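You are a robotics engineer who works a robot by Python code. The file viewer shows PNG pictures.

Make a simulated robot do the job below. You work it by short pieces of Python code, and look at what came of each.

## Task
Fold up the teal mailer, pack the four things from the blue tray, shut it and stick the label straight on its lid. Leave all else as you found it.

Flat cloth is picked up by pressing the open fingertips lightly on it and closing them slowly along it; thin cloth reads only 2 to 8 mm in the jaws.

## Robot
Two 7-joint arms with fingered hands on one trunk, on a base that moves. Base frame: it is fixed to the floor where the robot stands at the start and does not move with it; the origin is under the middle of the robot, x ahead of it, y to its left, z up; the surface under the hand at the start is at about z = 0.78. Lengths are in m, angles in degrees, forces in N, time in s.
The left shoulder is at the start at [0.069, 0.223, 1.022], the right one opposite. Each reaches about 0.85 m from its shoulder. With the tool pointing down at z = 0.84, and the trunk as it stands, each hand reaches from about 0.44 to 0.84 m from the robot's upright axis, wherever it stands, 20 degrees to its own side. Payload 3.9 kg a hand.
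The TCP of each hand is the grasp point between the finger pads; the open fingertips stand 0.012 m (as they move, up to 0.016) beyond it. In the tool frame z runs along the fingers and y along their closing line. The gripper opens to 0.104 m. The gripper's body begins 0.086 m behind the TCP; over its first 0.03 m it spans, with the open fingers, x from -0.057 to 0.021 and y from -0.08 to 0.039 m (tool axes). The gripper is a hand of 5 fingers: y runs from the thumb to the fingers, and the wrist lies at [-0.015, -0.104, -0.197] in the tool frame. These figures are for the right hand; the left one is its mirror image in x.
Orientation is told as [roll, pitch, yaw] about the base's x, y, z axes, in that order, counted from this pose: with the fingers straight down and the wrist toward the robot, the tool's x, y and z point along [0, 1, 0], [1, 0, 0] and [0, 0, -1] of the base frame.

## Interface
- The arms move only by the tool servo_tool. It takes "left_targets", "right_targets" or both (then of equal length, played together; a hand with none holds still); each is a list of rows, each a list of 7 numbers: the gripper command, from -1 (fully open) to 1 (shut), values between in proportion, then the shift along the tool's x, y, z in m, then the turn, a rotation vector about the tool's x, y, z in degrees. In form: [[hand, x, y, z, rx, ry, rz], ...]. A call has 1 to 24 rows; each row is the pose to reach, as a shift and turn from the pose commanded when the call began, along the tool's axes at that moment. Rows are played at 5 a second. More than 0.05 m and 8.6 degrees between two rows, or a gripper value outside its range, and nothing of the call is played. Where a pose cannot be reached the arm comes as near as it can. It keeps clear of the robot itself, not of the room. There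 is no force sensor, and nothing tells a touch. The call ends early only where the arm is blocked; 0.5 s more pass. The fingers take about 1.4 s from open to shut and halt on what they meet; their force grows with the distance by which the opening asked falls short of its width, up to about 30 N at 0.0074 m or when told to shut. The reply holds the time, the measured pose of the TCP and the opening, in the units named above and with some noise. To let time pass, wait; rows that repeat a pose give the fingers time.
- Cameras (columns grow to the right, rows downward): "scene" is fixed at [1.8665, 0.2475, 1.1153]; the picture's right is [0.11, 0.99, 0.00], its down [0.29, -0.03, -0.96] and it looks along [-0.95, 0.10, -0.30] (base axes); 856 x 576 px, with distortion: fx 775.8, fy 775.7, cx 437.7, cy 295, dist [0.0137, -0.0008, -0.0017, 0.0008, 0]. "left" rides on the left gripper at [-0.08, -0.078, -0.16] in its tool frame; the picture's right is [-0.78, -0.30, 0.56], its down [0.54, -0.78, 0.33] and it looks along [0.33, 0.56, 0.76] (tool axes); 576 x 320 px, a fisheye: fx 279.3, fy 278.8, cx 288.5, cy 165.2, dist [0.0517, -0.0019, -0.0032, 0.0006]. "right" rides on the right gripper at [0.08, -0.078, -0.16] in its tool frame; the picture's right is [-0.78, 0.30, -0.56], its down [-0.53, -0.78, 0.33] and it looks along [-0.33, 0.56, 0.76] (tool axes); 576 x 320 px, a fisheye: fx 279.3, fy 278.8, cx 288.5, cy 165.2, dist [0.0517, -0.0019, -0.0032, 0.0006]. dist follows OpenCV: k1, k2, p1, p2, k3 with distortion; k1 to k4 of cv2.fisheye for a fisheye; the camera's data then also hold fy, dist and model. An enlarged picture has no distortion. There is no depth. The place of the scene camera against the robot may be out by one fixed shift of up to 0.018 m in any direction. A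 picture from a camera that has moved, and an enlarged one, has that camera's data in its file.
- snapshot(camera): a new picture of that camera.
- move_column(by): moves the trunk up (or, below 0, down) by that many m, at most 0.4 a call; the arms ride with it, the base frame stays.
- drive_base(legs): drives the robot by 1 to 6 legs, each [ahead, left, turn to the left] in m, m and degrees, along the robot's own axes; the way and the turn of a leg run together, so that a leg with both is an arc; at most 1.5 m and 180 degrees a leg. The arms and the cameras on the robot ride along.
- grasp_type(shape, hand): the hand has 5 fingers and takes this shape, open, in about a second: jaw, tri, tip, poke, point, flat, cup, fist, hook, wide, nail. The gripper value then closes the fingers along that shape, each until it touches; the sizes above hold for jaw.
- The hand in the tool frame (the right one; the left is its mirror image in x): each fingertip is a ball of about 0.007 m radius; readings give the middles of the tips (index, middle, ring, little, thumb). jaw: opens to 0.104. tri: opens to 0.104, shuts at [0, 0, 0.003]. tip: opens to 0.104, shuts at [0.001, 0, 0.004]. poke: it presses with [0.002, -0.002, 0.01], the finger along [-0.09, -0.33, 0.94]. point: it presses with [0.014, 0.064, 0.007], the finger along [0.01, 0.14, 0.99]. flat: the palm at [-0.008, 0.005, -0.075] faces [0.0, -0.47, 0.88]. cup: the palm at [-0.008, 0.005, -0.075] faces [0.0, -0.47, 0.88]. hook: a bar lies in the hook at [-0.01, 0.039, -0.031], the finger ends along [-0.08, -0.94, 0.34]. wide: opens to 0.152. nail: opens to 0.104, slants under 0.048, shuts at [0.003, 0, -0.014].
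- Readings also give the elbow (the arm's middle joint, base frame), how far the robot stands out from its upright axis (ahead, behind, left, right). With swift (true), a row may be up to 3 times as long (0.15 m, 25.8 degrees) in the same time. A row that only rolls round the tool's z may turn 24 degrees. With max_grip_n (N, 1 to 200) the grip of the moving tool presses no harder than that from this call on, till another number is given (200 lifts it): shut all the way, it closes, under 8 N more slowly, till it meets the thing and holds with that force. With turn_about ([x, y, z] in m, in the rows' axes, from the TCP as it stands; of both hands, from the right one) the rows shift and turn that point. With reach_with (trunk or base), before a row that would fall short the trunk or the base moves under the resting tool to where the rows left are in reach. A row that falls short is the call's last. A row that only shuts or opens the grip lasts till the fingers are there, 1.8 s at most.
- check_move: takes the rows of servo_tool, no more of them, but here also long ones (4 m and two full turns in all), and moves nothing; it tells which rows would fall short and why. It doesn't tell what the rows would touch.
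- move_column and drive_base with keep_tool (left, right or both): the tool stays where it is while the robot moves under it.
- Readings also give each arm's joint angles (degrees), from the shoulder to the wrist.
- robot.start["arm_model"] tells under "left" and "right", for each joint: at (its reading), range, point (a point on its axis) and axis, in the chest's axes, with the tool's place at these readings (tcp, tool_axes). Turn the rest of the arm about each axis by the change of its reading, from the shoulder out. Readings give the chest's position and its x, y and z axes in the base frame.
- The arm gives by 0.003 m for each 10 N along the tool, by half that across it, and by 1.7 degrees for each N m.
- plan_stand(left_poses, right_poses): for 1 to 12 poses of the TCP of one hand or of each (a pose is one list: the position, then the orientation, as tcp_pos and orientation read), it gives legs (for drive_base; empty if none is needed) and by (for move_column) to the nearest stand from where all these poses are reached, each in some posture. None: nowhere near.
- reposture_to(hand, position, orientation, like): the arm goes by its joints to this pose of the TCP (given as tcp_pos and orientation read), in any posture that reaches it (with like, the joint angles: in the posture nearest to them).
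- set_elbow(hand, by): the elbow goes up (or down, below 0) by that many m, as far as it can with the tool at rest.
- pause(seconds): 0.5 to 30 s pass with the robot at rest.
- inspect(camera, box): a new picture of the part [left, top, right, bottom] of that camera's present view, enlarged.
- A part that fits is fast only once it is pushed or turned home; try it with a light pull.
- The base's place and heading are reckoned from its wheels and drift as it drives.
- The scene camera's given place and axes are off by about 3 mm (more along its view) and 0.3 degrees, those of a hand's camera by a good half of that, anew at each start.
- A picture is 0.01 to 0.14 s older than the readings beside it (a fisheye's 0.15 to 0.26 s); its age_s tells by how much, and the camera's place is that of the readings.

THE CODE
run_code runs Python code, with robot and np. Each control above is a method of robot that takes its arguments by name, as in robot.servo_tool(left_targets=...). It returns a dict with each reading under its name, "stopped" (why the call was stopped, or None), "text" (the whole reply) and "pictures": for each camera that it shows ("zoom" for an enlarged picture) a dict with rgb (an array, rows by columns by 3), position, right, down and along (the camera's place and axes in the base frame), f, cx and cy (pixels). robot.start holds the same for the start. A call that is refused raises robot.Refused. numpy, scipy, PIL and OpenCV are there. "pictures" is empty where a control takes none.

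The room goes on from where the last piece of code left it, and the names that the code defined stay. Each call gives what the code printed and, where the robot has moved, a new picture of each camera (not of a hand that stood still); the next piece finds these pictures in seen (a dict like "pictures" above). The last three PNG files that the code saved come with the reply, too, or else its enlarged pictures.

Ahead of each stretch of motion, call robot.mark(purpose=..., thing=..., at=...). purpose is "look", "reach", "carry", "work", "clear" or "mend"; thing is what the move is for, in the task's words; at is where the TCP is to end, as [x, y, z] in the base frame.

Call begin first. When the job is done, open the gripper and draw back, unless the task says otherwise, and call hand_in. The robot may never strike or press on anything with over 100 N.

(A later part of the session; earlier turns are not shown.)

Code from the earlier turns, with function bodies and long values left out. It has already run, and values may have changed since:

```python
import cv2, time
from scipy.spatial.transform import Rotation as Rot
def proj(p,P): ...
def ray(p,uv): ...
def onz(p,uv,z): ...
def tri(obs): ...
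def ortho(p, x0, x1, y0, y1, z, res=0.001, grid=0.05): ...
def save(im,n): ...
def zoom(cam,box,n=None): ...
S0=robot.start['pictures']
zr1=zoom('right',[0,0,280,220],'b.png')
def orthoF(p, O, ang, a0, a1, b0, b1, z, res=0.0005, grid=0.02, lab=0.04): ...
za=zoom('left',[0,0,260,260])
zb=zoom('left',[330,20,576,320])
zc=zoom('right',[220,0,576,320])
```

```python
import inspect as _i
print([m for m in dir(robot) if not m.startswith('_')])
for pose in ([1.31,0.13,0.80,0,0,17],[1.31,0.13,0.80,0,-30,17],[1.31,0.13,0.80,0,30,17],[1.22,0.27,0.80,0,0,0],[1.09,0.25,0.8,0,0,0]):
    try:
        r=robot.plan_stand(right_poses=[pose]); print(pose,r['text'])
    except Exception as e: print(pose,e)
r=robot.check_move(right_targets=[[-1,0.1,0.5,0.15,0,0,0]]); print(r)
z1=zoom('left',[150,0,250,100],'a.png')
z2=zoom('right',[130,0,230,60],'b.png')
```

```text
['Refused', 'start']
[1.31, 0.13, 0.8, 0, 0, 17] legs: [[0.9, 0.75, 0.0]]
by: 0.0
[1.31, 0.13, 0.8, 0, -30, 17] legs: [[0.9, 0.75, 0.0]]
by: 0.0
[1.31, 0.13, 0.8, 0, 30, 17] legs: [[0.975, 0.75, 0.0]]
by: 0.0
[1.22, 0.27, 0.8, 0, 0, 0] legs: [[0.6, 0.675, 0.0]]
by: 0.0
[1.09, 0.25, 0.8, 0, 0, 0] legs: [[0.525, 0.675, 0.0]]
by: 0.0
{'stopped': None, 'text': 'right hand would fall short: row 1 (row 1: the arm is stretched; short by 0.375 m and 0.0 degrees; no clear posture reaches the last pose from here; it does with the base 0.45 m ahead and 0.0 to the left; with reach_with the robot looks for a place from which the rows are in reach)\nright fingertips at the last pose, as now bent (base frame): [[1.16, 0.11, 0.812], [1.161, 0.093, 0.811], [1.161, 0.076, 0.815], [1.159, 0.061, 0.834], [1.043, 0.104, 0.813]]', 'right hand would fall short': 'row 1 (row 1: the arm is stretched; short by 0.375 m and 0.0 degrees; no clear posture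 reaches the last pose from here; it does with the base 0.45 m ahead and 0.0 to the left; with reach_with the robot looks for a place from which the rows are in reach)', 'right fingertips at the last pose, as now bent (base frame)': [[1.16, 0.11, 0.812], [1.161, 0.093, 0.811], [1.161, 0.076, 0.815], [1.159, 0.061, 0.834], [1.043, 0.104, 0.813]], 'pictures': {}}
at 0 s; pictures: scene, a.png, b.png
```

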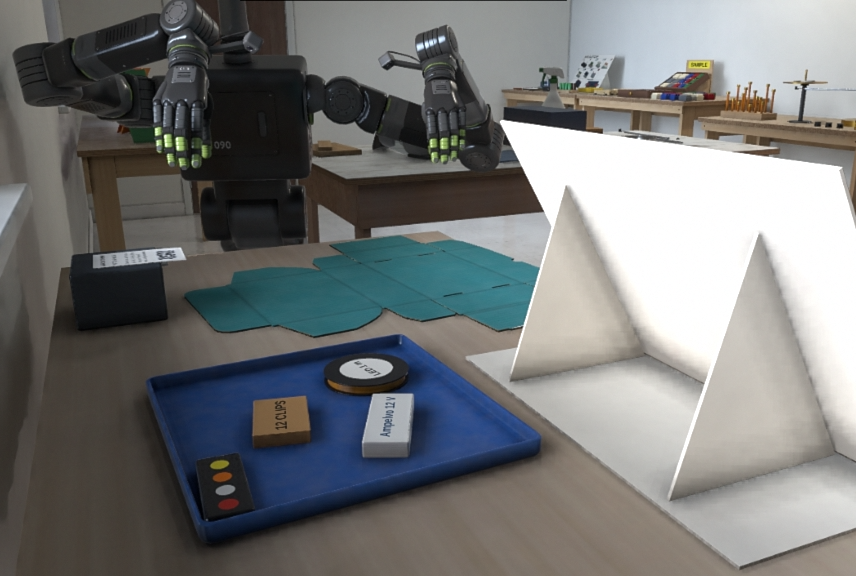

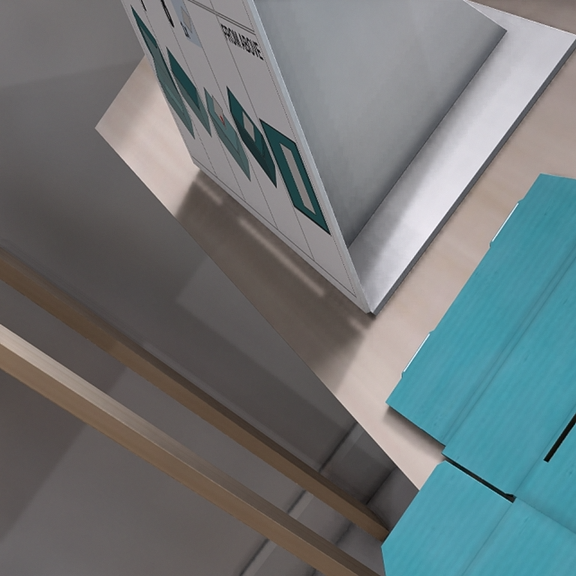

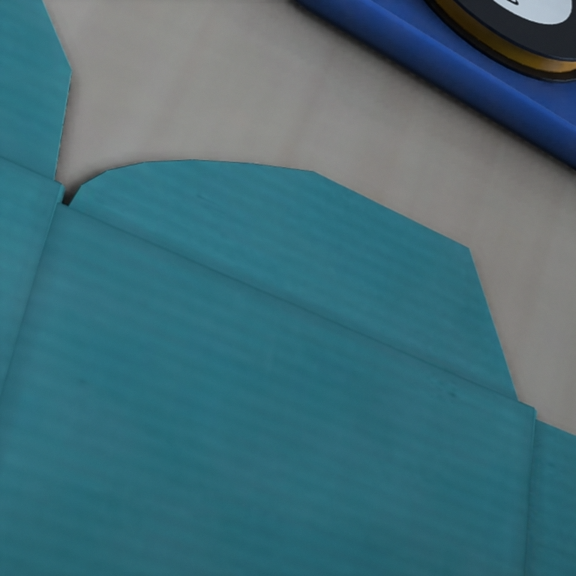

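```python
z1=zoom('left',[150,0,215,50],'a.png')
z2=zoom('left',[120,0,220,30],'b.png')
z3=zoom('left',[130,0,200,10],'c.png')
for z in (z1,z2,z3): print({k:(v if k!='rgb' else v.shape) for k,v in z.items()})
```

```text
{'position': array([0.2882, 0.3209, 1.0924]), 'right': array([-0.2944, -0.7783, -0.5546]), 'down': array([-0.7772,  0.5327, -0.335 ]), 'along': array([ 0.5561,  0.3323, -0.7617]), 'f': 1815.8, 'cx': 1088.5, 'cy': 1341.2, 'age_s': 0.205, 'rgb': (576, 576, 3)}
{'position': array([0.2882, 0.3209, 1.0924]), 'right': array([-0.2944, -0.7783, -0.5546]), 'down': array([-0.7772,  0.5327, -0.335 ]), 'along': array([ 0.5561,  0.3323, -0.7617]), 'f': 1163.6, 'cx': 887.2, 'cy': 1031.4, 'age_s': 0.205, 'rgb': (576, 576, 3)}
{'position': array([0.2882, 0.3209, 1.0924]), 'right': array([-0.2944, -0.7783, -0.5546]), 'down': array([-0.7772,  0.5327, -0.335 ]), 'along': array([ 0.5561,  0.3323, -0.7617]), 'f': 1661.4, 'cx': 1172.6, 'cy': 1424.2, 'age_s': 0.205, 'rgb': (576, 576, 3)}
at 0 s; pictures: a.png, b.png, c.png
```

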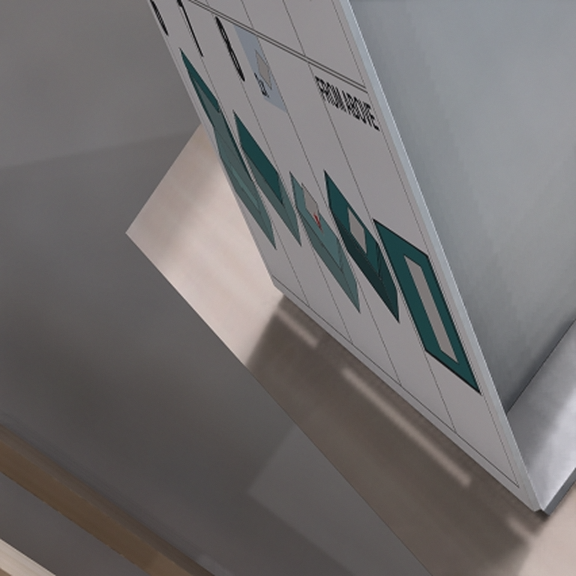

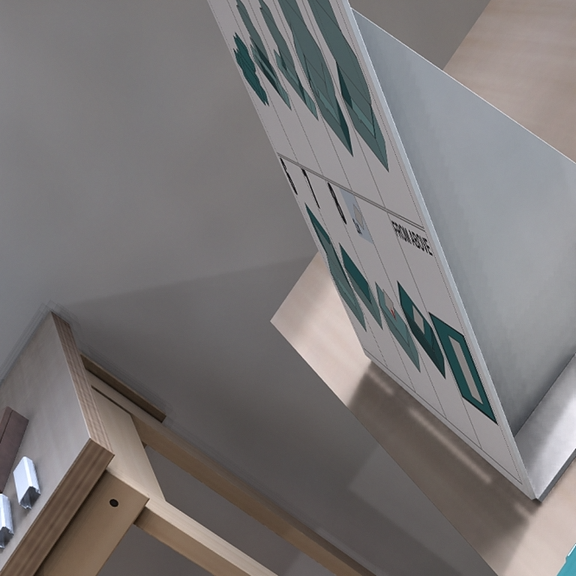

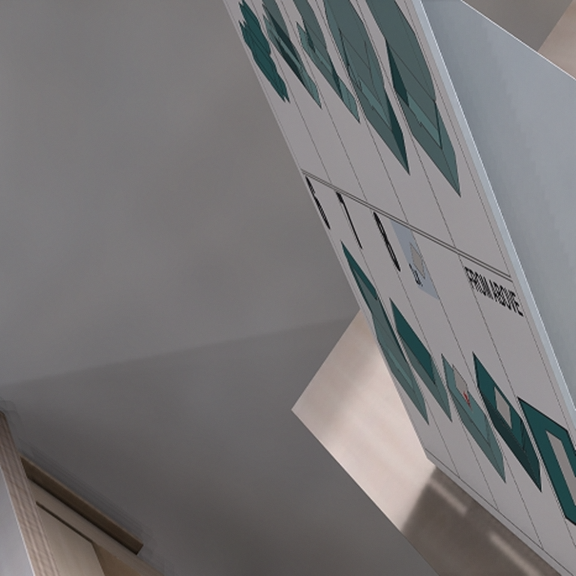

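```python
TN=tri([(S0['scene'],(501,121)),(za,(347,229))]);TF=tri([(S0['scene'],(841,168)),(za,(324,243))]);print(TN,TF)
BN=onz(z2,(535,499),0.785);BF=onz(z2,(369,358),0.785);print(BN,BF)
zw=zoom('left',[60,0,250,60]); save(zw['rgb'],'b.png')
def plane_img(p,P0,U,V,w,h):
    a,b=np.meshgrid(np.linspace(-0.05,1.05,w),np.linspace(-0.05,1.05,h))
    W=P0+a[...,None]*U+b[...,None]*V
    uv=proj(p,W).astype(np.float32)
    return cv2.remap(p['rgb'],uv[...,0],uv[...,1],cv2.INTER_CUBIC)
U=BN-BF; V=BN-TN[0]; P0=BF-V
im=plane_img(z2,P0,U,V,1000,700); im2=plane_img(zw,P0,U,V,1000,700)
im=np.where(im.sum(-1,keepdims=True)>0,im,im2)
save(im,'a.png')
```

```text
(array([1.02948886, 0.40395845, 1.04534393]), [0.0023, 0.0023]) (array([1.42662908, 0.53636438, 1.04676429]), [0.0031, 0.0031])
[0.98652379 0.54707227 0.785     ] [1.37755647 0.67599755 0.785     ]
at 0 s; pictures: b.png, a.png
```

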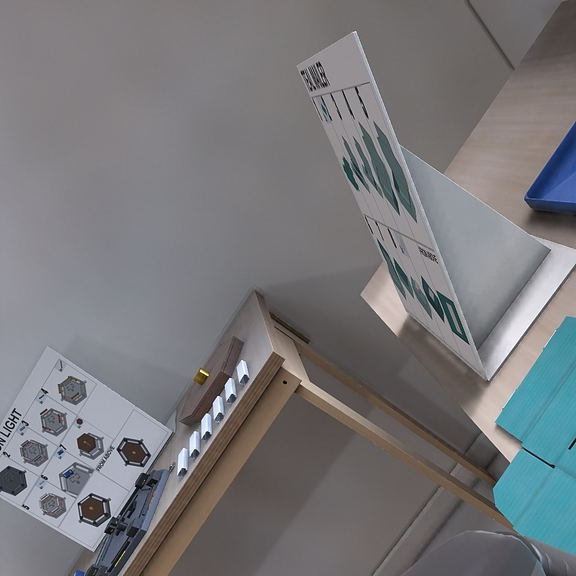

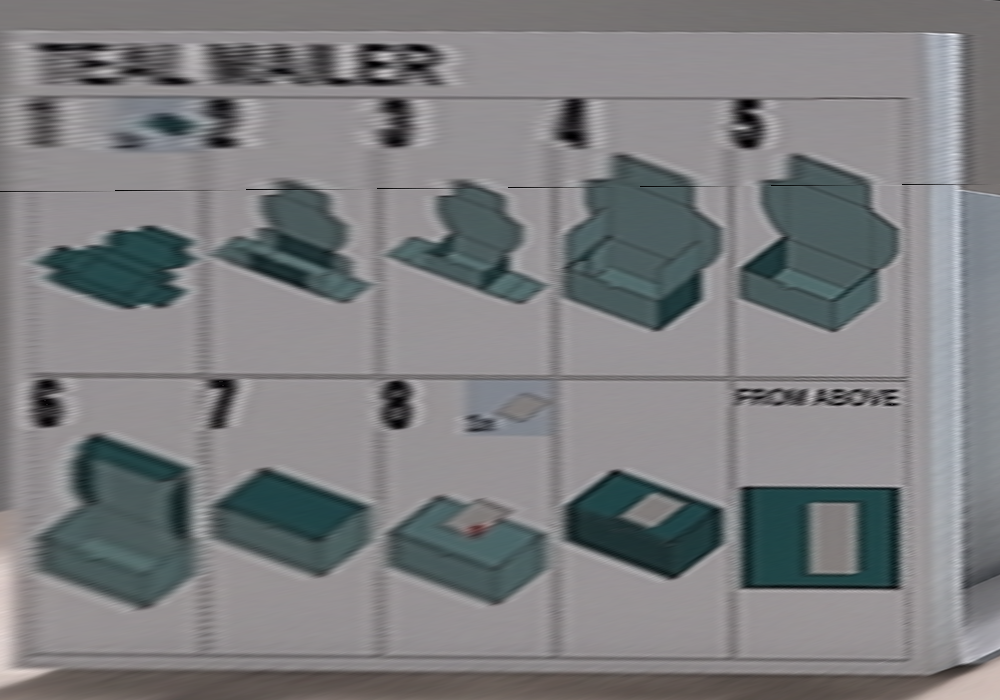

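```python
AM=robot.start['arm_model']
R0=np.array([[0,1,0],[1,0,0],[0,0,-1.]]).T
def rpy2R(o): return Rot.from_euler('xyz',o,degrees=True).as_matrix()@R0
def R2rpy(R): return Rot.from_matrix(R@R0.T).as_euler('xyz',degrees=True)
def rv(v): return Rot.from_rotvec(np.radians(v)).as_matrix()
def Rx(a): return rv([a,0,0])
def Ry(a): return rv([0,a,0])
def Rz(a): return rv([0,0,a])
def _rod(k,t):
    K=np.array([[0,-k[2],k[1]],[k[2],0,-k[0]],[-k[1],k[0],0]]);return np.eye(3)+np.sin(t)*K+(1-np.cos(t))*K@K
MD={}
for h in AM:
    m=AM[h]; ax=np.array(m['axis']); ax/=np.linalg.norm(ax,axis=1)[:,None]
    MD[h]=dict(at=np.array(m['at']),rng=np.array(m['range']),pt=np.array(m['point']),ax=ax,tcp=np.array(m['tcp']),R=Rot.from_matrix(np.array(m['tool_axes']).T).as_matrix())
def fk(h,q):
    m=MD[h];R=np.eye(3);t=np.zeros(3);pts=[];axs=[]
    for i in range(7):
        p=R@m['pt'][i]+t;a=R@m['ax'][i];pts.append(p);axs.append(a)
        Q=_rod(a,np.radians(q[i]-m['at'][i]));R=Q@R;t=Q@(t-p)+p
    return R@m['tcp']+t,R@m['R'],np.array(pts),np.array(axs)
def ik(h,p,R,q0,it=60,cen=0.02):
    m=MD[h];q=np.array(q0,float);lo=m['rng'][:,0]+2;hi=m['rng'][:,1]-2;mid=(lo+hi)/2
    for k in range(it):
        P,Q,pts,axs=fk(h,q)
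        e=np.r_[p-P,0.3*Rot.from_matrix(R@Q.T).as_rotvec()]
        J=np.vstack([np.cross(axs,P-pts).T,0.3*axs.T])
        W=np.ones(7)
        for _ in range(2):
            Jw=J*W; Ji=Jw.T@np.linalg.inv(Jw@Jw.T+1e-4*np.eye(6))
            g=-cen*((q-mid)/((hi-lo)/2))**5*(k<it-10)
            dq=W*(Ji@e+(np.eye(7)-Ji@Jw)@g)
            bad=((q<=lo+1e-6)&(dq<0))|((q>=hi-1e-6)&(dq>0))
            if not bad.any(): break
            W=np.where(bad,0,W)
        dq*=min(1,0.3/max(np.abs(dq).max(),1e-9))
        q=np.clip(q+np.degrees(dq),lo,hi)
        if np.linalg.norm(e)<2e-4 and k>8: break
    P,Q,pts,axs=fk(h,q)
    return q,np.linalg.norm(p-P),np.degrees(np.linalg.norm(Rot.from_matrix(R@Q.T).as_rotvec())),pts
st=robot.start
C=np.array(st['chest position']);CR=np.array(st['chest axes']).T
for h in MD:
    P,Q,pts,_=fk(h,st[h+'_joint angles']);print(h,C+CR@P,R2rpy(CR@Q),(C+pts@CR.T).round(3))
sc=S0['scene']
for uv in [(352,178),(313,160),(500,163),(780,152),(620,172)]:
    print(uv,onz(sc,uv,0.74).round(2),onz(sc,uv,0.78).round(2))
zz=zoom('scene',[290,100,560,260],'a.png')
zz=zoom('scene',[540,60,856,200],'b.png')
```

```text
left [0.36302189 0.40029775 0.93483399] [ 0.15843122 -0.10189461  0.00805715] [[0.068 0.154 1.022]
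 [0.068 0.223 1.022]
 [0.067 0.315 0.988]
 [0.079 0.535 0.919]
 [0.143 0.508 0.989]
 [0.258 0.415 1.132]
 [0.291 0.415 1.088]]
right [0.60034746 0.00374399 0.96505278] [ 0.08559295  0.0001341  -0.02000187] [[ 0.068 -0.153  1.022]
 [ 0.068 -0.223  1.022]
 [ 0.162 -0.247  1.04 ]
 [ 0.385 -0.283  1.085]
 [ 0.433 -0.201  1.111]
 [ 0.496 -0.011  1.162]
 [ 0.529 -0.011  1.118]]
(352, 178) [-0.62  0.24  0.74] [-0.36  0.24  0.78]
(313, 160) [-1.08  0.09  0.74] [-0.77  0.11  0.78]
(500, 163) [-0.93  0.77  0.74] [-0.63  0.72  0.78]
(780, 152) [-1.11  1.94  0.74] [-0.8   1.76  0.78]
(620, 172) [-0.66  1.13  0.74] [-0.39  1.04  0.78]
at 0 s; pictures: a.png, b.png
```

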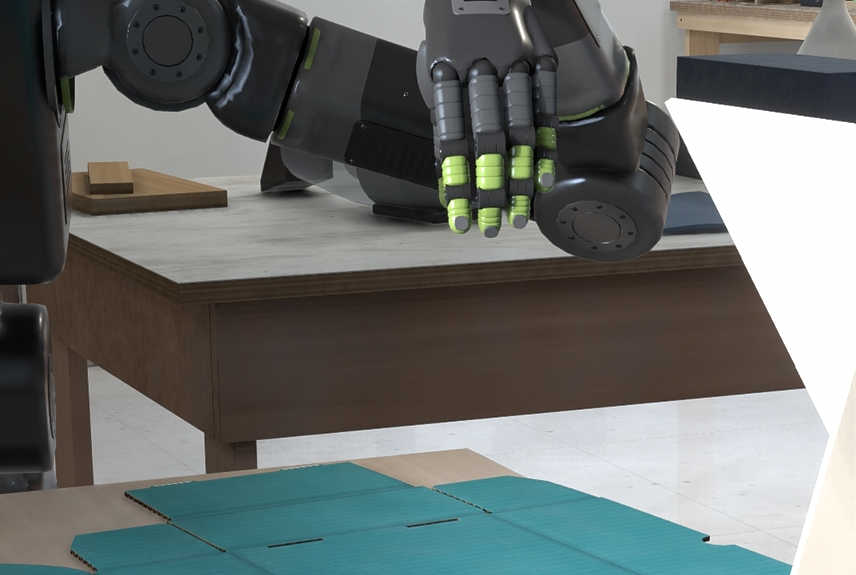

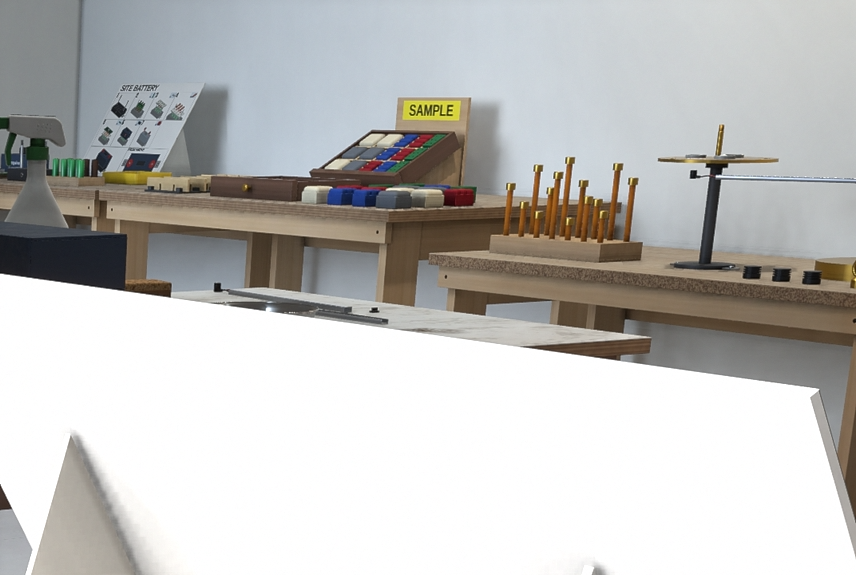

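```python
def ori(yaw,pitch=0,roll=0):
    # pitch>0: fingers swing forward (along the yaw heading); roll about that heading
    return Rz(yaw)@Rx(roll)@Ry(-pitch)@R0
FT=np.array([-0.011,0.106,-0.02])
def test(h,seq,D,dz=0,q0=None,dy=0):
    q=np.array(q0 if q0 is not None else st[h+'_joint angles'],float);out=[]
    for nm,tip,off,R in seq:
        p=np.array(tip)+[D,dy,0.78-dz]-R@off
        q,e,a,pts=ik(h,CR.T@(p-C),CR.T@R,q,it=120)
        W=C+pts@CR.T+[-D,-dy,dz]
        print(' ',nm,q.round(0),'err %.3f %.1f'%(e,a),'elb',W[3].round(2),'wr',W[5].round(2))
seqR=[('fw0',[-0.135,-0.05,-0.02],FT,ori(35,28)),('fw1',[-0.05,-0.05,0.06],FT,ori(35,10)),('via',[-0.1,-0.25,0.08],FT,ori(70,20)),
('lid0',[0.25,-0.14,-0.02],FT,ori(80,28)),('lid1',[0.08,-0.13,0.18],FT,ori(80,28)),('lid2',[0.0,-0.13,0.16],FT,ori(80,28)),
('bear',[0.09,-0.16,0.04],FT,ori(90,15)),('fear0',[-0.09,-0.17,0.04],FT,ori(40,15)),('fear1',[-0.03,-0.1,0.04],FT,ori(100,15)),
('sw0',[0,-0.25,-0.02],FT,ori(90,28)),('sw1',[0,-0.12,0.14],FT,ori(90,10)),('pinch',[0,-0.117,0.03],np.zeros(3),ori(90,0))]
Z=np.zeros(3)
seqL=[('hold0',[0.02,0.2,0.01],Z,ori(-53,0)),('hold1',[0.02,0.03,0.01],Z,ori(-60,0)),('hold2',[-0.04,0.07,0.01],Z,ori(-90,25))]
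for D in (0.55,0.62):
  for dz in (0,0.1):
    print(D,dz);test('right',seqR,D,dz);test('left',seqL,D,dz)
```

```text
0.55 0
  fw0 [ -10.   39.  -21.  142. -162.   39. -170.] err 0.012 3.3 elb [-0.56 -0.42  0.77] wr [-0.34 -0.23  0.82]
  fw1 [  38.   34.  -30.  142. -142.   90. -156.] err 0.000 0.0 elb [-0.34 -0.4   0.78] wr [-0.24 -0.19  0.98]
  via [ -20.  137.  -24.  107. -139.  -57. -145.] err 0.000 0.0 elb [-0.34 -0.45  1.21] wr [-0.18 -0.49  0.95]
  lid0 [ -64.  145.   30.   62. -149.  -48. -123.] err 0.137 15.0 elb [-0.21 -0.4   1.07] wr [ 0.04 -0.39  0.91]
  lid1 [ -48.  144.   24.   67. -151.  -66. -110.] err 0.000 0.0 elb [-0.24 -0.41  1.14] wr [ 0.04 -0.4   1.02]
  lid2 [ -37.  136.   17.   90. -153.  -56. -117.] err 0.000 0.0 elb [-0.29 -0.45  1.16] wr [-0.04 -0.4   1.  ]
  bear [ -64.  145.   28.   54. -162.  -70. -119.] err 0.024 5.5 elb [-0.21 -0.4   1.07] wr [ 0.05 -0.43  0.93]
  fear0 [  -7.  104.  -10.  141. -158.   17. -118.] err 0.000 0.0 elb [-0.44 -0.54  1.09] wr [-0.28 -0.33  0.94]
  fear1 [ -52.  145.   21.   81. -162.  -61. -126.] err 0.011 3.9 elb [-0.23 -0.41  1.13] wr [-0.   -0.36  0.93]
  sw0 [ -64.  145.    0.   62. -137.  -81. -144.] err 0.031 4.4 elb [-0.22 -0.41  1.07] wr [-0.03 -0.5   0.85]
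  sw1 [ -34.  145.   14.   85. -162.  -61. -112.] err 0.011 4.4 elb [-0.27 -0.41  1.2 ] wr [-0.01 -0.38  1.05]
  pinch [ -42.  145.   24.   99. -162.  -33. -116.] err 0.042 14.6 elb [-0.25 -0.4   1.17] wr [-0.05 -0.29  0.97]
  hold0 [-55. 133.  50.  94. 121. -32. -26.] err 0.000 0.0 elb [-0.26  0.45  1.1 ] wr [-0.03  0.29  0.99]
  hold1 [-64. 145.  65.  98. 100. -32.  -1.] err 0.031 3.0 elb [-0.21  0.4   1.08] wr [-0.04  0.16  0.99]
  hold2 [-64. 136.  58.  98. 162. -35. -84.] err 0.020 5.6 elb [-0.24  0.44  1.07] wr [-0.04  0.24  0.96]
0.55 0.1
  fw0 [  -8.   41.  -29.  123. -162.   19. -170.] err 0.018 6.1 elb [-0.55 -0.43  0.88] wr [-0.33 -0.24  0.82]
  fw1 [  22.   36.  -33.  135. -154.   71. -162.] err 0.000 0.0 elb [-0.42 -0.41  0.86] wr [-0.24 -0.19  0.98]
  via [ 107.   72. -145.   90. -162.  -46. -139.] err 0.053 9.9 elb [-0.37 -0.53  1.12] wr [-0.18 -0.5   0.88]
  lid0 [  86.   19. -139.   21. -151.  -70. -120.] err 0.135 3.9 elb [-0.19 -0.32  1.02] wr [ 0.08 -0.36  0.87]
  lid1 [ 116.   39. -144.   63. -158.  -62. -115.] err 0.000 0.0 elb [-0.22 -0.42  1.17] wr [ 0.04 -0.4   1.02]
  lid2 [ 120.   51. -145.   85. -162.  -51. -121.] err 0.005 1.3 elb [-0.27 -0.47  1.17] wr [-0.04 -0.4   0.99]
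  bear [  87.   19. -145.    7. -162.  -89. -116.] err 0.001 0.2 elb [-0.18 -0.32  1.03] wr [ 0.09 -0.41  0.94]
  fear0 [  35.   82.  -63.  131. -162.   19. -135.] err 0.000 0.0 elb [-0.45 -0.55  1.07] wr [-0.28 -0.33  0.94]
  fear1 [ 101.   32. -145.   59. -162.  -65. -131.] err 0.025 9.0 elb [-0.2  -0.39  1.1 ] wr [ 0.02 -0.36  0.9 ]
  sw0 [  79.   34. -142.   21. -154.  -92. -135.] err 0.017 0.6 elb [-0.23 -0.4   1.  ] wr [-0.01 -0.51  0.82]
  sw1 [ 115.   38. -145.   67. -162.  -61. -120.] err 0.048 15.1 elb [-0.22 -0.42  1.17] wr [ 0.03 -0.38  0.99]
  pinch [ 115.   27. -145.   84. -162.  -28. -119.] err 0.032 13.5 elb [-0.19 -0.36  1.17] wr [-0.01 -0.23  0.96]
  hold0 [ 52.  39. -38.  89.  68. -69. -26.] err 0.000 0.0 elb [-0.3   0.42  0.93] wr [-0.03  0.29  0.99]
  hold1 [ 60.  20. -49.  85.  58. -69. -16.] err 0.000 0.0 elb [-0.24  0.32  0.92] wr [-0.02  0.13  0.99]
  hold2 [ 48.  30. -38.  83. 100. -70. -69.] err 0.000 0.0 elb [-0.3   0.38  0.9 ] wr [-0.02  0.25  0.92]
0.62 0
  fw0 [   3.   34.  -25.  134. -162.   43. -170.] err 0.001 0.3 elb [-0.58 -0.4   0.75] wr [-0.35 -0.21  0.82]
  fw1 [  45.   32.  -30.  128. -139.   85. -162.] err 0.000 0.0 elb [-0.38 -0.39  0.79] wr [-0.24 -0.19  0.98]
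  via [ 133.   80. -145.  125. -124.    9. -170.] err 0.087 25.4 elb [-0.48 -0.54  1.04] wr [-0.27 -0.36  0.93]
  lid0 [  95.   18. -142.   21. -150.  -72. -113.] err 0.164 4.8 elb [-0.24 -0.31  0.97] wr [ 0.04 -0.35  0.86]
  lid1 [ 115.   27. -144.   34. -156.  -79. -100.] err 0.000 0.0 elb [-0.26 -0.36  1.08] wr [ 0.04 -0.4   1.02]
  lid2 [ 127.   42. -145.   70. -162.  -62. -107.] err 0.001 0.4 elb [-0.32 -0.43  1.12] wr [-0.04 -0.4   1.  ]
  bear [  96.   17. -144.    4. -161.  -95. -107.] err 0.044 3.3 elb [-0.24 -0.31  0.97] wr [ 0.05 -0.39  0.94]
  fear0 [  88.   25. -145.    4. -156.  -89.  -82.] err 0.211 29.8 elb [-0.26 -0.35  0.94] wr [ 0.01 -0.48  0.87]
  fear1 [  95.   13. -145.    4. -162. -103. -111.] err 0.031 5.1 elb [-0.23 -0.28  0.97] wr [ 0.06 -0.35  0.93]
  sw0 [  92.   34. -144.   23. -156.  -93. -125.] err 0.030 2.0 elb [-0.28 -0.39  0.96] wr [-0.03 -0.5   0.83]
  sw1 [ 107.   14. -145.    4. -162. -105.  -97.] err 0.048 9.1 elb [-0.23 -0.29  1.03] wr [ 0.06 -0.37  1.06]
  pinch [  98.    6. -145.    4. -162.  -92.  -96.] err 0.043 17.0 elb [-0.23 -0.24  0.98] wr [ 0.07 -0.27  0.96]
  hold0 [-64. 141.  58.  74. 130. -39. -37.] err 0.000 0.0 elb [-0.29  0.42  1.08] wr [-0.03  0.29  0.99]
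  hold1 [-64. 145.  64.  90. 111. -30. -15.] err 0.065 6.2 elb [-0.28  0.4   1.08] wr [-0.08  0.19  0.99]
  hold2 [-64. 143.  59.  85. 162. -40. -83.] err 0.035 9.1 elb [-0.29  0.41  1.08] wr [-0.06  0.23  0.98]
0.62 0.1
  fw0 [   3.   37.  -33.  116. -162.   23. -170.] err 0.008 2.8 elb [-0.58 -0.41  0.85] wr [-0.34 -0.22  0.82]
  fw1 [  35.   36.  -37.  122. -147.   67. -163.] err 0.000 0.0 elb [-0.43 -0.4   0.88] wr [-0.24 -0.19  0.98]
  via [ 109.   63. -145.   79. -162.  -52. -131.] err 0.032 6.9 elb [-0.39 -0.51  1.13] wr [-0.18 -0.5   0.91]
  lid0 [  88.   18. -138.   21. -152.  -68. -119.] err 0.192 5.6 elb [-0.25 -0.31  1.03] wr [ 0.02 -0.34  0.89]
  lid1 [ 102.   24. -141.   26. -155.  -79. -107.] err 0.000 0.0 elb [-0.25 -0.35  1.11] wr [ 0.04 -0.4   1.02]
  lid2 [ 114.   40. -143.   65. -159.  -60. -117.] err 0.000 0.0 elb [-0.3  -0.42  1.16] wr [-0.04 -0.4   1.  ]
  bear [  87.   16. -144.    4. -161.  -89. -114.] err 0.060 2.5 elb [-0.25 -0.3   1.03] wr [ 0.03 -0.39  0.95]
  fear0 [  72.   25. -139.    4. -148.  -80.  -98.] err 0.187 26.5 elb [-0.3  -0.35  0.96] wr [-0.06 -0.47  0.82]
  fear1 [  85.   13. -145.    4. -162.  -95. -118.] err 0.016 3.1 elb [-0.25 -0.28  1.02] wr [ 0.04 -0.35  0.93]
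  sw0 [  74.   26. -142.    4. -151.  -98. -129.] err 0.064 1.9 elb [-0.29 -0.36  0.97] wr [-0.05 -0.49  0.84]
  sw1 [  97.   14. -145.    4. -162.  -98. -104.] err 0.044 8.0 elb [-0.23 -0.29  1.08] wr [ 0.06 -0.37  1.05]
  pinch [  88.    6. -145.    4. -162.  -84. -104.] err 0.037 15.2 elb [-0.24 -0.24  1.03] wr [ 0.06 -0.27  0.96]
  hold0 [ 62.  30. -39.  69.  69. -69. -36.] err 0.000 0.0 elb [-0.32  0.38  0.95] wr [-0.03  0.29  0.99]
  hold1 [ 67.  13. -47.  63.  61. -67. -29.] err 0.000 0.0 elb [-0.28  0.28  0.95] wr [-0.02  0.13  0.99]
  hold2 [ 58.  20. -35.  61.  98. -77. -78.] err 0.000 0.0 elb [-0.32  0.33  0.92] wr [-0.02  0.25  0.92]
at 0 s; pictures: none, as the robot has not moved
```

```python
qn=[50,35,-40,95,60,-70,10]
def test(h,seq,D,dz=0,dy=0):
    for nm,tip,off,R in seq:
        p=np.array(tip)+[D,dy,0.78-dz]-R@off
        q,e,a,pts=ik(h,CR.T@(p-C),CR.T@R,qn,it=120,cen=0.05)
        W=C+pts@CR.T+[-D,-dy,dz]
        print(' ',nm,q.round(0),'err %.3f %.1f'%(e,a),'elb',W[3].round(2),'wr',W[5].round(2))
seqR[3]=('lid0',[0.22,-0.14,-0.02],FT,ori(65,28))
for D in (0.48,0.54):
  for dz in (0,0.08):
    print(D,dz);test('right',seqR,D,dz);test('left',seqL,D,dz)
```

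```text
0.48 0
  fw0 [-16.  52. -42. 142. -39. -31.  58.] err 0.024 2.4 elb [-0.5  -0.47  0.83] wr [-0.35 -0.21  0.79]
  fw1 [ 63.  52. -59. 142.  47. -74.  45.] err 0.049 5.7 elb [-0.24 -0.47  0.9 ] wr [-0.17 -0.18  0.98]
  via [ 46. 107. -60. 118. 161. -48. -99.] err 0.000 0.0 elb [-0.45 -0.54  1.09] wr [-0.18 -0.49  0.95]
  lid0 [ 57.  29. -27.  52. 101. -67. -78.] err 0.000 0.0 elb [-0.19 -0.38  0.83] wr [ 0.11 -0.39  0.82]
  lid1 [ 60.  46. -22.  88. 111. -82. -52.] err 0.000 0.0 elb [-0.23 -0.45  0.88] wr [ 0.04 -0.4   1.02]
  lid2 [ 42.  56. -14. 107. 117. -74. -50.] err 0.000 0.0 elb [-0.3  -0.49  0.87] wr [-0.04 -0.4   1.  ]
  bear [ 64.  41. -33.  68. 104. -92. -75.] err 0.000 0.0 elb [-0.2  -0.43  0.88] wr [ 0.09 -0.41  0.94]
  fear0 [ 18. 107. -46. 142. -25.  -5. 101.] err 0.034 4.6 elb [-0.41 -0.54  1.11] wr [-0.24 -0.37  0.92]
  fear1 [ 52.  48. -32.  95. 108. -88. -67.] err 0.000 0.0 elb [-0.25 -0.46  0.86] wr [ 0.02 -0.34  0.94]
  sw0 [ 40.  51. -21.  66. 118. -94. -95.] err 0.000 0.0 elb [-0.29 -0.47  0.84] wr [ 0.   -0.52  0.82]
  sw1 [ 64.  51. -29.  99. 109. -93. -48.] err 0.000 0.0 elb [-0.23 -0.47  0.91] wr [ 0.   -0.36  1.06]
  pinch [ 67.  38. -43. 102.  90. -87. -37.] err 0.000 0.0 elb [-0.18 -0.41  0.88] wr [ 0.02 -0.22  1.01]
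  hold0 [ 56.  51. -36. 111.  75. -76. -10.] err 0.000 0.0 elb [-0.25  0.47  0.88] wr [-0.03  0.29  0.99]
  hold1 [ 65.  27. -49. 107.  61. -81.   1.] err 0.000 0.0 elb [-0.16  0.36  0.85] wr [-0.02  0.13  0.99]
  hold2 [ 47.  40. -34. 109. 100. -69. -48.] err 0.000 0.0 elb [-0.25  0.42  0.82] wr [-0.02  0.25  0.92]
0.48 0.08
  fw0 [-27.  37. -29. 133. -21. -18.  30.] err 0.000 0.0 elb [-0.57 -0.41  0.88] wr [-0.35 -0.21  0.82]
  fw1 [ 38.  52. -58. 142.  22. -65.  42.] err 0.028 2.0 elb [-0.31 -0.47  0.92] wr [-0.21 -0.19  0.96]
  via [-31.  66.  29. 113. 124. -61. -79.] err 0.000 0.0 elb [-0.48 -0.53  1.  ] wr [-0.18 -0.49  0.95]
  lid0 [ 59.  23. -26.  32. 104. -67. -96.] err 0.000 0.0 elb [-0.18 -0.34  0.91] wr [ 0.11 -0.39  0.82]
  lid1 [ 51.  45. -23.  86. 111. -78. -62.] err 0.000 0.0 elb [-0.25 -0.45  0.93] wr [ 0.04 -0.4   1.02]
  lid2 [ 33.  55. -17. 104. 115. -69. -62.] err 0.000 0.0 elb [-0.32 -0.49  0.93] wr [-0.04 -0.4   1.  ]
  bear [ 59.  39. -34.  61. 102. -88. -85.] err 0.000 0.0 elb [-0.21 -0.42  0.93] wr [ 0.09 -0.41  0.94]
  fear0 [-44.  72.  14. 142.  33. -22.  18.] err 0.003 0.4 elb [-0.48 -0.54  1.03] wr [-0.28 -0.34  0.93]
  fear1 [ 46.  46. -35.  90. 105. -84. -77.] err 0.000 0.0 elb [-0.27 -0.45  0.91] wr [ 0.02 -0.34  0.94]
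  sw0 [  41.   44.  -25.   52.  114.  -94. -107.] err 0.000 0.0 elb [-0.28 -0.45  0.9 ] wr [ 0.   -0.52  0.82]
  sw1 [ 54.  52. -30.  99. 105. -86. -56.] err 0.000 0.0 elb [-0.26 -0.47  0.96] wr [ 0.   -0.36  1.06]
  pinch [ 59.  38. -46. 100.  85. -80. -44.] err 0.000 0.0 elb [-0.21 -0.41  0.93] wr [ 0.01 -0.22  1.01]
  hold0 [ 47.  50. -38. 108.  69. -67. -15.] err 0.000 0.0 elb [-0.27  0.47  0.93] wr [-0.03  0.29  0.99]
  hold1 [ 57.  27. -52. 104.  55. -72.  -4.] err 0.000 0.0 elb [-0.19  0.36  0.9 ] wr [-0.02  0.13  0.99]
  hold2 [ 40.  38. -37. 102.  99. -64. -60.] err 0.000 0.0 elb [-0.27  0.42  0.88] wr [-0.02  0.25  0.92]
0.54 0
  fw0 [ -3.  49. -39. 142. -12. -37.  40.] err 0.006 0.5 elb [-0.52 -0.46  0.8 ] wr [-0.35 -0.21  0.81]
  fw1 [ 57.  50. -52. 142.  42. -76.  42.] err 0.006 0.7 elb [-0.31 -0.46  0.87] wr [-0.23 -0.19  0.98]
  via [-10.  75.  21. 109. 128. -65. -68.] err 0.000 0.0 elb [-0.48 -0.54  0.94] wr [-0.18 -0.49  0.95]
  lid0 [  83.   14.  -19.    4.   93.  -74. -104.] err 0.031 4.9 elb [-0.16 -0.3   0.94] wr [ 0.11 -0.37  0.84]
  lid1 [ 69.  38. -26.  71. 108. -87. -59.] err 0.000 0.0 elb [-0.24 -0.42  0.9 ] wr [ 0.04 -0.4   1.02]
  lid2 [ 54.  48. -20.  93. 113. -80. -53.] err 0.000 0.0 elb [-0.31 -0.46  0.87] wr [-0.04 -0.4   1.  ]
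  bear [ 76.  31. -36.  42.  98. -96. -86.] err 0.000 0.0 elb [-0.21 -0.38  0.91] wr [ 0.09 -0.41  0.94]
  fear0 [  7.  99. -23. 142.  37. -19.  43.] err 0.004 0.5 elb [-0.45 -0.55  1.06] wr [-0.27 -0.34  0.94]
  fear1 [ 61.  40. -35.  79. 105. -93. -72.] err 0.000 0.0 elb [-0.27 -0.42  0.87] wr [ 0.02 -0.34  0.94]
  sw0 [  56.   42.  -27.   45.  112. -100. -100.] err 0.000 0.0 elb [-0.28 -0.44  0.86] wr [ 0.   -0.52  0.82]
  sw1 [ 72.  43. -33.  84. 104. -96. -54.] err 0.000 0.0 elb [-0.25 -0.44  0.92] wr [ 0.   -0.36  1.06]
  pinch [ 72.  31. -45.  86.  89. -89. -46.] err 0.000 0.0 elb [-0.22 -0.38  0.89] wr [ 0.02 -0.22  1.01]
  hold0 [ 62.  44. -38.  97.  74. -77. -17.] err 0.000 0.0 elb [-0.27  0.44  0.88] wr [-0.03  0.29  0.99]
  hold1 [ 70.  23. -49.  93.  64. -78.  -8.] err 0.000 0.0 elb [-0.2   0.34  0.87] wr [-0.02  0.13  0.99]
  hold2 [ 54.  33. -35.  94. 101. -73. -54.] err 0.000 0.0 elb [-0.27  0.39  0.83] wr [-0.02  0.25  0.92]
0.54 0.08
  fw0 [-13.  38. -31. 129.  -8. -23.  26.] err 0.000 0.0 elb [-0.57 -0.42  0.86] wr [-0.35 -0.21  0.82]
  fw1 [ 32.  45. -43. 138.  27. -70.  31.] err 0.000 0.0 elb [-0.37 -0.44  0.88] wr [-0.24 -0.19  0.98]
  via [ -5.  74.   3. 104. 129. -58. -80.] err 0.000 0.0 elb [-0.48 -0.54  1.01] wr [-0.18 -0.49  0.95]
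  lid0 [  74.   14.  -24.    4.  101.  -71. -108.] err 0.038 0.4 elb [-0.18 -0.29  0.97] wr [ 0.08 -0.37  0.83]
  lid1 [ 62.  37. -26.  68. 107. -83. -68.] err 0.000 0.0 elb [-0.26 -0.41  0.94] wr [ 0.04 -0.4   1.02]
  lid2 [ 46.  47. -22.  90. 112. -75. -63.] err 0.000 0.0 elb [-0.33 -0.46  0.92] wr [-0.04 -0.4   1.  ]
  bear [ 73.  27. -38.  31.  97. -92. -98.] err 0.000 0.0 elb [-0.2  -0.36  0.97] wr [ 0.09 -0.41  0.94]
  fear0 [ -8.  78. -15. 135.  38. -24.  22.] err 0.000 0.0 elb [-0.48 -0.54  1.03] wr [-0.28 -0.33  0.94]
  fear1 [ 55.  38. -37.  73. 102. -89. -82.] err 0.000 0.0 elb [-0.28 -0.41  0.92] wr [ 0.02 -0.34  0.94]
  sw0 [  63.   33.  -31.   18.  106. -101. -119.] err 0.000 0.0 elb [-0.24 -0.39  0.94] wr [ 0.   -0.52  0.82]
  sw1 [ 63.  44. -34.  84. 102. -90. -62.] err 0.000 0.0 elb [-0.27 -0.44  0.96] wr [ 0.   -0.36  1.06]
  pinch [ 65.  31. -47.  84.  85. -82. -52.] err 0.000 0.0 elb [-0.23 -0.38  0.94] wr [ 0.02 -0.22  1.01]
  hold0 [ 54.  43. -40.  94.  71. -69. -22.] err 0.000 0.0 elb [-0.29  0.44  0.93] wr [-0.03  0.29  0.99]
  hold1 [ 62.  23. -51.  89.  59. -70. -12.] err 0.000 0.0 elb [-0.23  0.34  0.91] wr [-0.02  0.13  0.99]
  hold2 [ 48.  32. -37.  88. 100. -70. -65.] err 0.000 0.0 elb [-0.29  0.39  0.88] wr [-0.02  0.25  0.92]
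at 0 s; pictures: none, as the robot has not moved
```

```python
corner=np.array([0.360,0.401]);th=np.radians(17.2);uu=np.array([np.cos(th),np.sin(th)]);vv=np.array([-uu[1],uu[0]])
def arc_leg(p0,h0,p1,h1):
    t=np.radians(h1-h0); d=Rz(-h0)[:2,:2]@(np.array(p1)-np.array(p0))
    if abs(t)<1e-4: return [float(d[0]),float(d[1]),0.]
    V=np.array([[np.sin(t),-(1-np.cos(t))],[1-np.cos(t),np.sin(t)]])/t
    v=np.linalg.solve(V,d); return [float(v[0]),float(v[1]),float(h1-h0)]
p1=corner+0.14*uu+0.47*vv
leg=arc_leg([-0.002,0],0.1,p1,-72.8);print(p1,leg)
def show(r,keys=('time','left_tcp_pos','left_orientation','left_width','left_joint angles','left_elbow','right_tcp_pos','right_orientation','right_width','right_joint angles','right_elbow')):
    if r.get('stopped'): print('STOPPED',r['stopped'])
    print('; '.join('%s %s'%(k,r[k]) for k in keys if k in r))
robot.mark(purpose='reach',thing='teal mailer',at=[float(p1[0]+0.6*vv[0]*-1),float(p1[1]-0.6*vv[1]),0.963])
r=robot.drive_base(legs=[leg]);print(r['text'])
```

```text
[0.35475619 0.89137996] [-0.2580577074966635, 0.9951637458558924, -72.89999999999999]
time: 3.9
left_tcp_pos: [0.379, 0.4304, 0.9317]
left_orientation: [-0.1, 0.1, -3.9]
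left_width: 0.1035
left_shape: jaw
left_fingertips: [[-0.0063, 0.0577, 0.0028], [0.0114, 0.0586, 0.004], [0.0285, 0.0605, 0.0001], [0.0439, 0.057, -0.019], [0.0005, -0.0583, 0.0018]]
left_joint angles: [9.7, 69.2, 43.5, 132.4, 79.6, -102.5, 27.5]
left_elbow: [0.1049, 0.5814, 0.9148]
right_tcp_pos: [0.5891, 0.0177, 0.9635]
right_orientation: [-0.1, 0.2, -3.8]
right_width: 0.1033
right_shape: jaw
right_fingertips: [[0.0064, 0.0578, 0.003], [-0.0117, 0.059, 0.0049], [-0.0278, 0.0591, -0.0009], [-0.0426, 0.0572, -0.0184], [0.0001, -0.0591, 0.0016]]
right_joint angles: [112.3, 13.9, -79.1, 83.4, -116.0, 90.8, -113.2]
right_elbow: [0.3515, -0.2522, 1.0855]
trunk travel left (down, up): [-0.15, 0.241]
robot x, y, heading: [-0.0117, 0.0512, -4.0]
stands out: [0.679, 0.432, 0.61, 0.349]
chest position: [0.0194, 0.0541, 1.0299]
chest axes: [[0.976, -0.0663, -0.2074], [0.0673, 0.9977, -0.0019], [0.2071, -0.0121, 0.9783]]
stopped in leg 1: the robot was blocked (the scanner: something stands in the base's way); the commanded pose is now the measured one
at 4 s; pictures: scene, right, left
```

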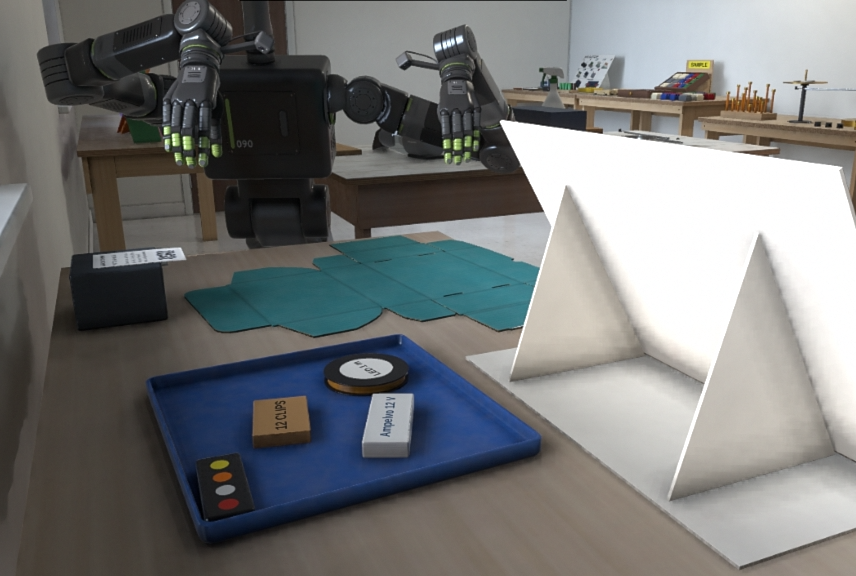

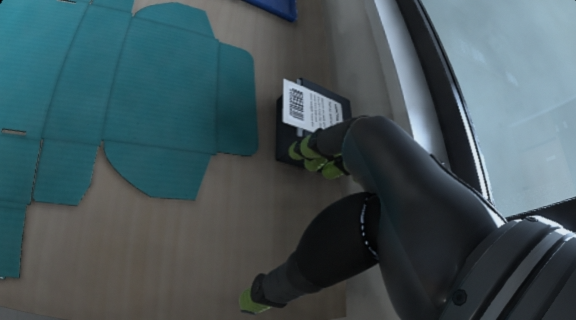

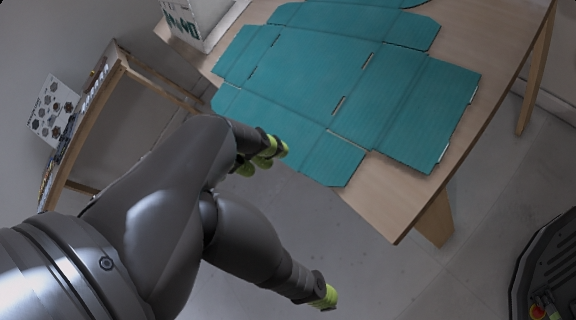

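```python
zb2=zoom('left',[390,170,480,260],'a.png')
print(onz(zb,(168,382),0),onz(zb,(190,360),0))
def sim_path(W,n=20):
    out=[]
    for a,b in zip(W[:-1],W[1:]):
        l=arc_leg(a[:2],a[2],b[:2],b[2])
        p=np.array(a[:2],float);h=a[2]
        for i in range(n):
            p=p+Rz(h+l[2]/n/2)[:2,:2]@np.array(l[:2])/n;h+=l[2]/n;out.append((p[0],p[1],h))
    return np.array(out)
W=[(-0.0117,0.0512,-4.0),(0.07,0.085,-7),(0.08,0.22,-22),(0.055,0.42,-45),(p1[0],p1[1],-72.8)]
for x,y,h in sim_path(W,5):
    R2=Rz(h)[:2,:2];p=np.array([x,y])
    rc=p+R2@[-0.16,0]
    vs=[((p+R2@q)-corner)@vv for q in ([0.68,0],[0.42,-0.33])]
    print('%.2f %.2f %.0f  ourleg %.3f  rear %.3f  corner %.3f v %.2f %.2f'%(x,y,h,np.linalg.norm(p-[0.41,0.345])-0.03-0.27,min(np.linalg.norm(rc-[-0.38,0.262]),np.linalg.norm(rc-[-0.395,0.31]))-0.27,np.linalg.norm(p-corner),*vs))
print('sill',tri([(S0['scene'],(29,184)),(S0['scene'],(29,184.5))])[1], (onz(zc,(214,525),0.78)[:2]-corner)@np.array([uu,vv]).T)
```

```text
[0.40219434 0.37859382 0.        ] [0.43112035 0.29540446 0.        ]
0.00 0.06 -5  ourleg 0.197  rear 0.025  corner 0.494 v -0.47 -0.68
0.02 0.07 -5  ourleg 0.179  rear 0.033  corner 0.477 v -0.48 -0.69
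0.04 0.07 -6  ourleg 0.162  rear 0.041  corner 0.461 v -0.48 -0.69
0.05 0.08 -6  ourleg 0.145  rear 0.051  corner 0.445 v -0.49 -0.69
0.07 0.09 -7  ourleg 0.128  rear 0.061  corner 0.429 v -0.49 -0.69
0.07 0.11 -10  ourleg 0.113  rear 0.046  corner 0.410 v -0.50 -0.68
0.07 0.14 -13  ourleg 0.098  rear 0.036  corner 0.391 v -0.51 -0.66
0.07 0.17 -16  ourleg 0.083  rear 0.032  corner 0.372 v -0.51 -0.65
0.08 0.19 -19  ourleg 0.068  rear 0.034  corner 0.353 v -0.52 -0.63
0.08 0.22 -22  ourleg 0.053  rear 0.042  corner 0.333 v -0.52 -0.61
0.07 0.26 -27  ourleg 0.052  rear 0.043  corner 0.324 v -0.52 -0.58
0.06 0.30 -31  ourleg 0.053  rear 0.056  corner 0.317 v -0.52 -0.54
0.06 0.34 -36  ourleg 0.055  rear 0.073  corner 0.311 v -0.51 -0.50
0.05 0.38 -40  ourleg 0.058  rear 0.100  corner 0.307 v -0.50 -0.46
0.05 0.42 -45  ourleg 0.063  rear 0.134  corner 0.306 v -0.49 -0.42
0.10 0.53 -51  ourleg 0.062  rear 0.246  corner 0.292 v -0.43 -0.32
0.15 0.63 -56  ourleg 0.085  rear 0.367  corner 0.310 v -0.37 -0.22
0.21 0.72 -62  ourleg 0.127  rear 0.493  corner 0.354 v -0.32 -0.13
0.28 0.81 -67  ourleg 0.183  rear 0.620  corner 0.417 v -0.26 -0.03
0.35 0.89 -73  ourleg 0.249  rear 0.746  corner 0.491 v -0.21 0.05
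sill [0.0, 0.0] [-0.00177078 -0.68059989]
at 4 s; pictures: a.png
```

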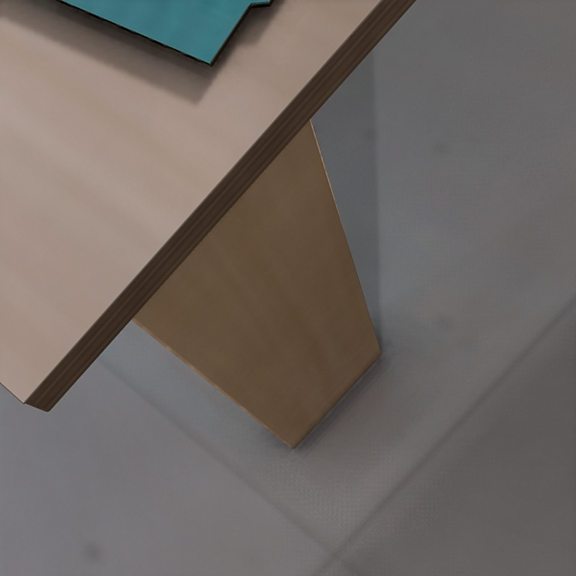

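```python
W=[(-0.0117,0.0512,-4.0),(0.075,0.095,-8),(0.085,0.22,-22),(0.055,0.44,-46),(p1[0],p1[1],-72.8)]
legs=[arc_leg(a[:2],a[2],b[:2],b[2]) for a,b in zip(W[:-1],W[1:])]
r=robot.drive_base(legs=legs);print(r['text'])
```

```text
time: 6.8
left_tcp_pos: [0.3944, 0.4325, 0.9314]
left_orientation: [-0.2, 0.1, -4.5]
left_width: 0.1035
left_shape: jaw
left_fingertips: [[-0.0063, 0.0577, 0.0028], [0.0114, 0.0586, 0.004], [0.0285, 0.0605, 0.0001], [0.0439, 0.057, -0.019], [0.0005, -0.0583, 0.0018]]
left_joint angles: [9.7, 69.2, 43.5, 132.4, 79.6, -102.5, 27.5]
left_elbow: [0.1213, 0.5865, 0.9195]
right_tcp_pos: [0.6, 0.0181, 0.9637]
right_orientation: [-0.1, 0.1, -4.4]
right_width: 0.1033
right_shape: jaw
right_fingertips: [[0.0064, 0.0578, 0.003], [-0.0117, 0.059, 0.0049], [-0.0278, 0.0591, -0.0009], [-0.0426, 0.0572, -0.0184], [0.0001, -0.0591, 0.0016]]
right_joint angles: [112.3, 13.9, -79.1, 83.4, -116.0, 90.8, -113.2]
right_elbow: [0.3617, -0.2521, 1.0834]
trunk travel left (down, up): [-0.15, 0.241]
robot x, y, heading: [-0.0013, 0.0578, -4.3]
stands out: [0.679, 0.432, 0.61, 0.349]
chest position: [0.0324, 0.059, 1.0302]
chest axes: [[0.9753, -0.0765, -0.2074], [0.0778, 0.997, -0.0019], [0.2069, -0.0143, 0.9783]]
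stopped in leg 1: the robot was blocked (the scanner: something stands in the base's way); the commanded pose is now the measured one
at 7 s; pictures: scene, right, left
```

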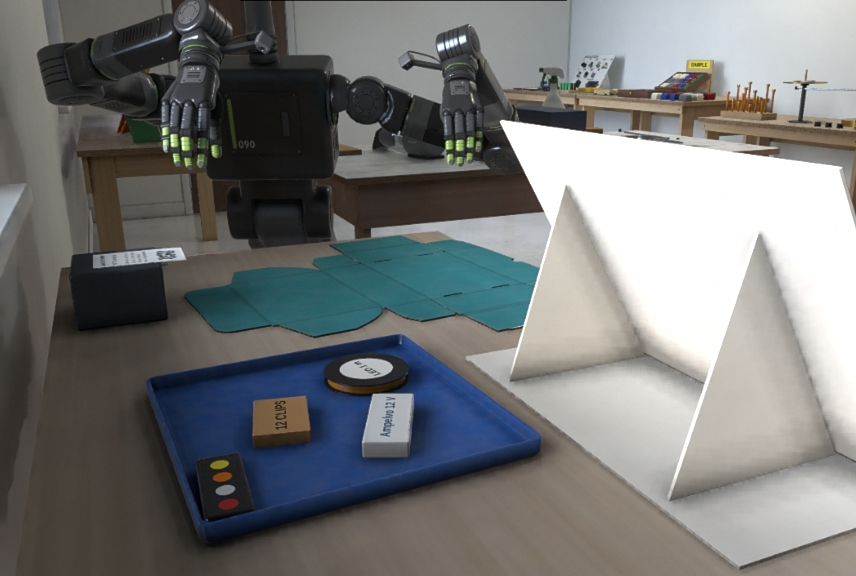

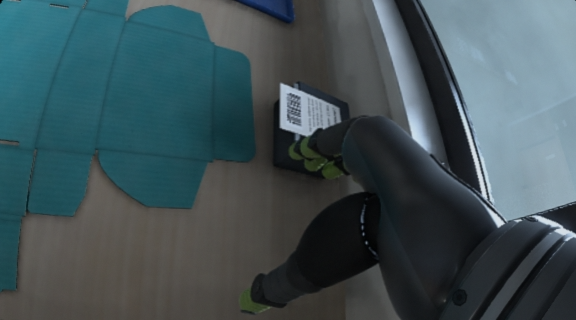

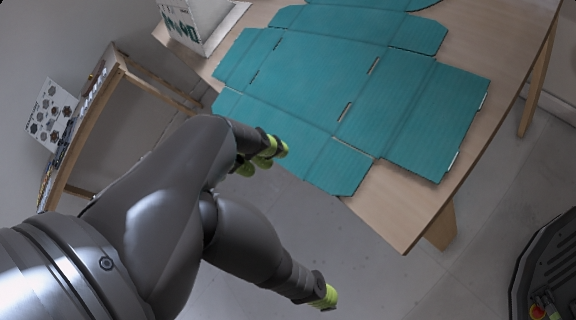

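```python
zf=zoom('left',[280,240,576,320],'a.png')
zg=zoom('scene',[300,150,460,260],'b.png')
for uv in [(576,576),(400,576),(576,400)]: print(onz(zf,uv,0).round(2))
zh=zoom('scene',[60,120,260,260],'c.png')
```

```text
[-0.25  0.29  0.  ]
[-0.23  0.51  0.  ]
[-0.09  0.11  0.  ]
at 7 s; pictures: a.png, b.png, c.png
```

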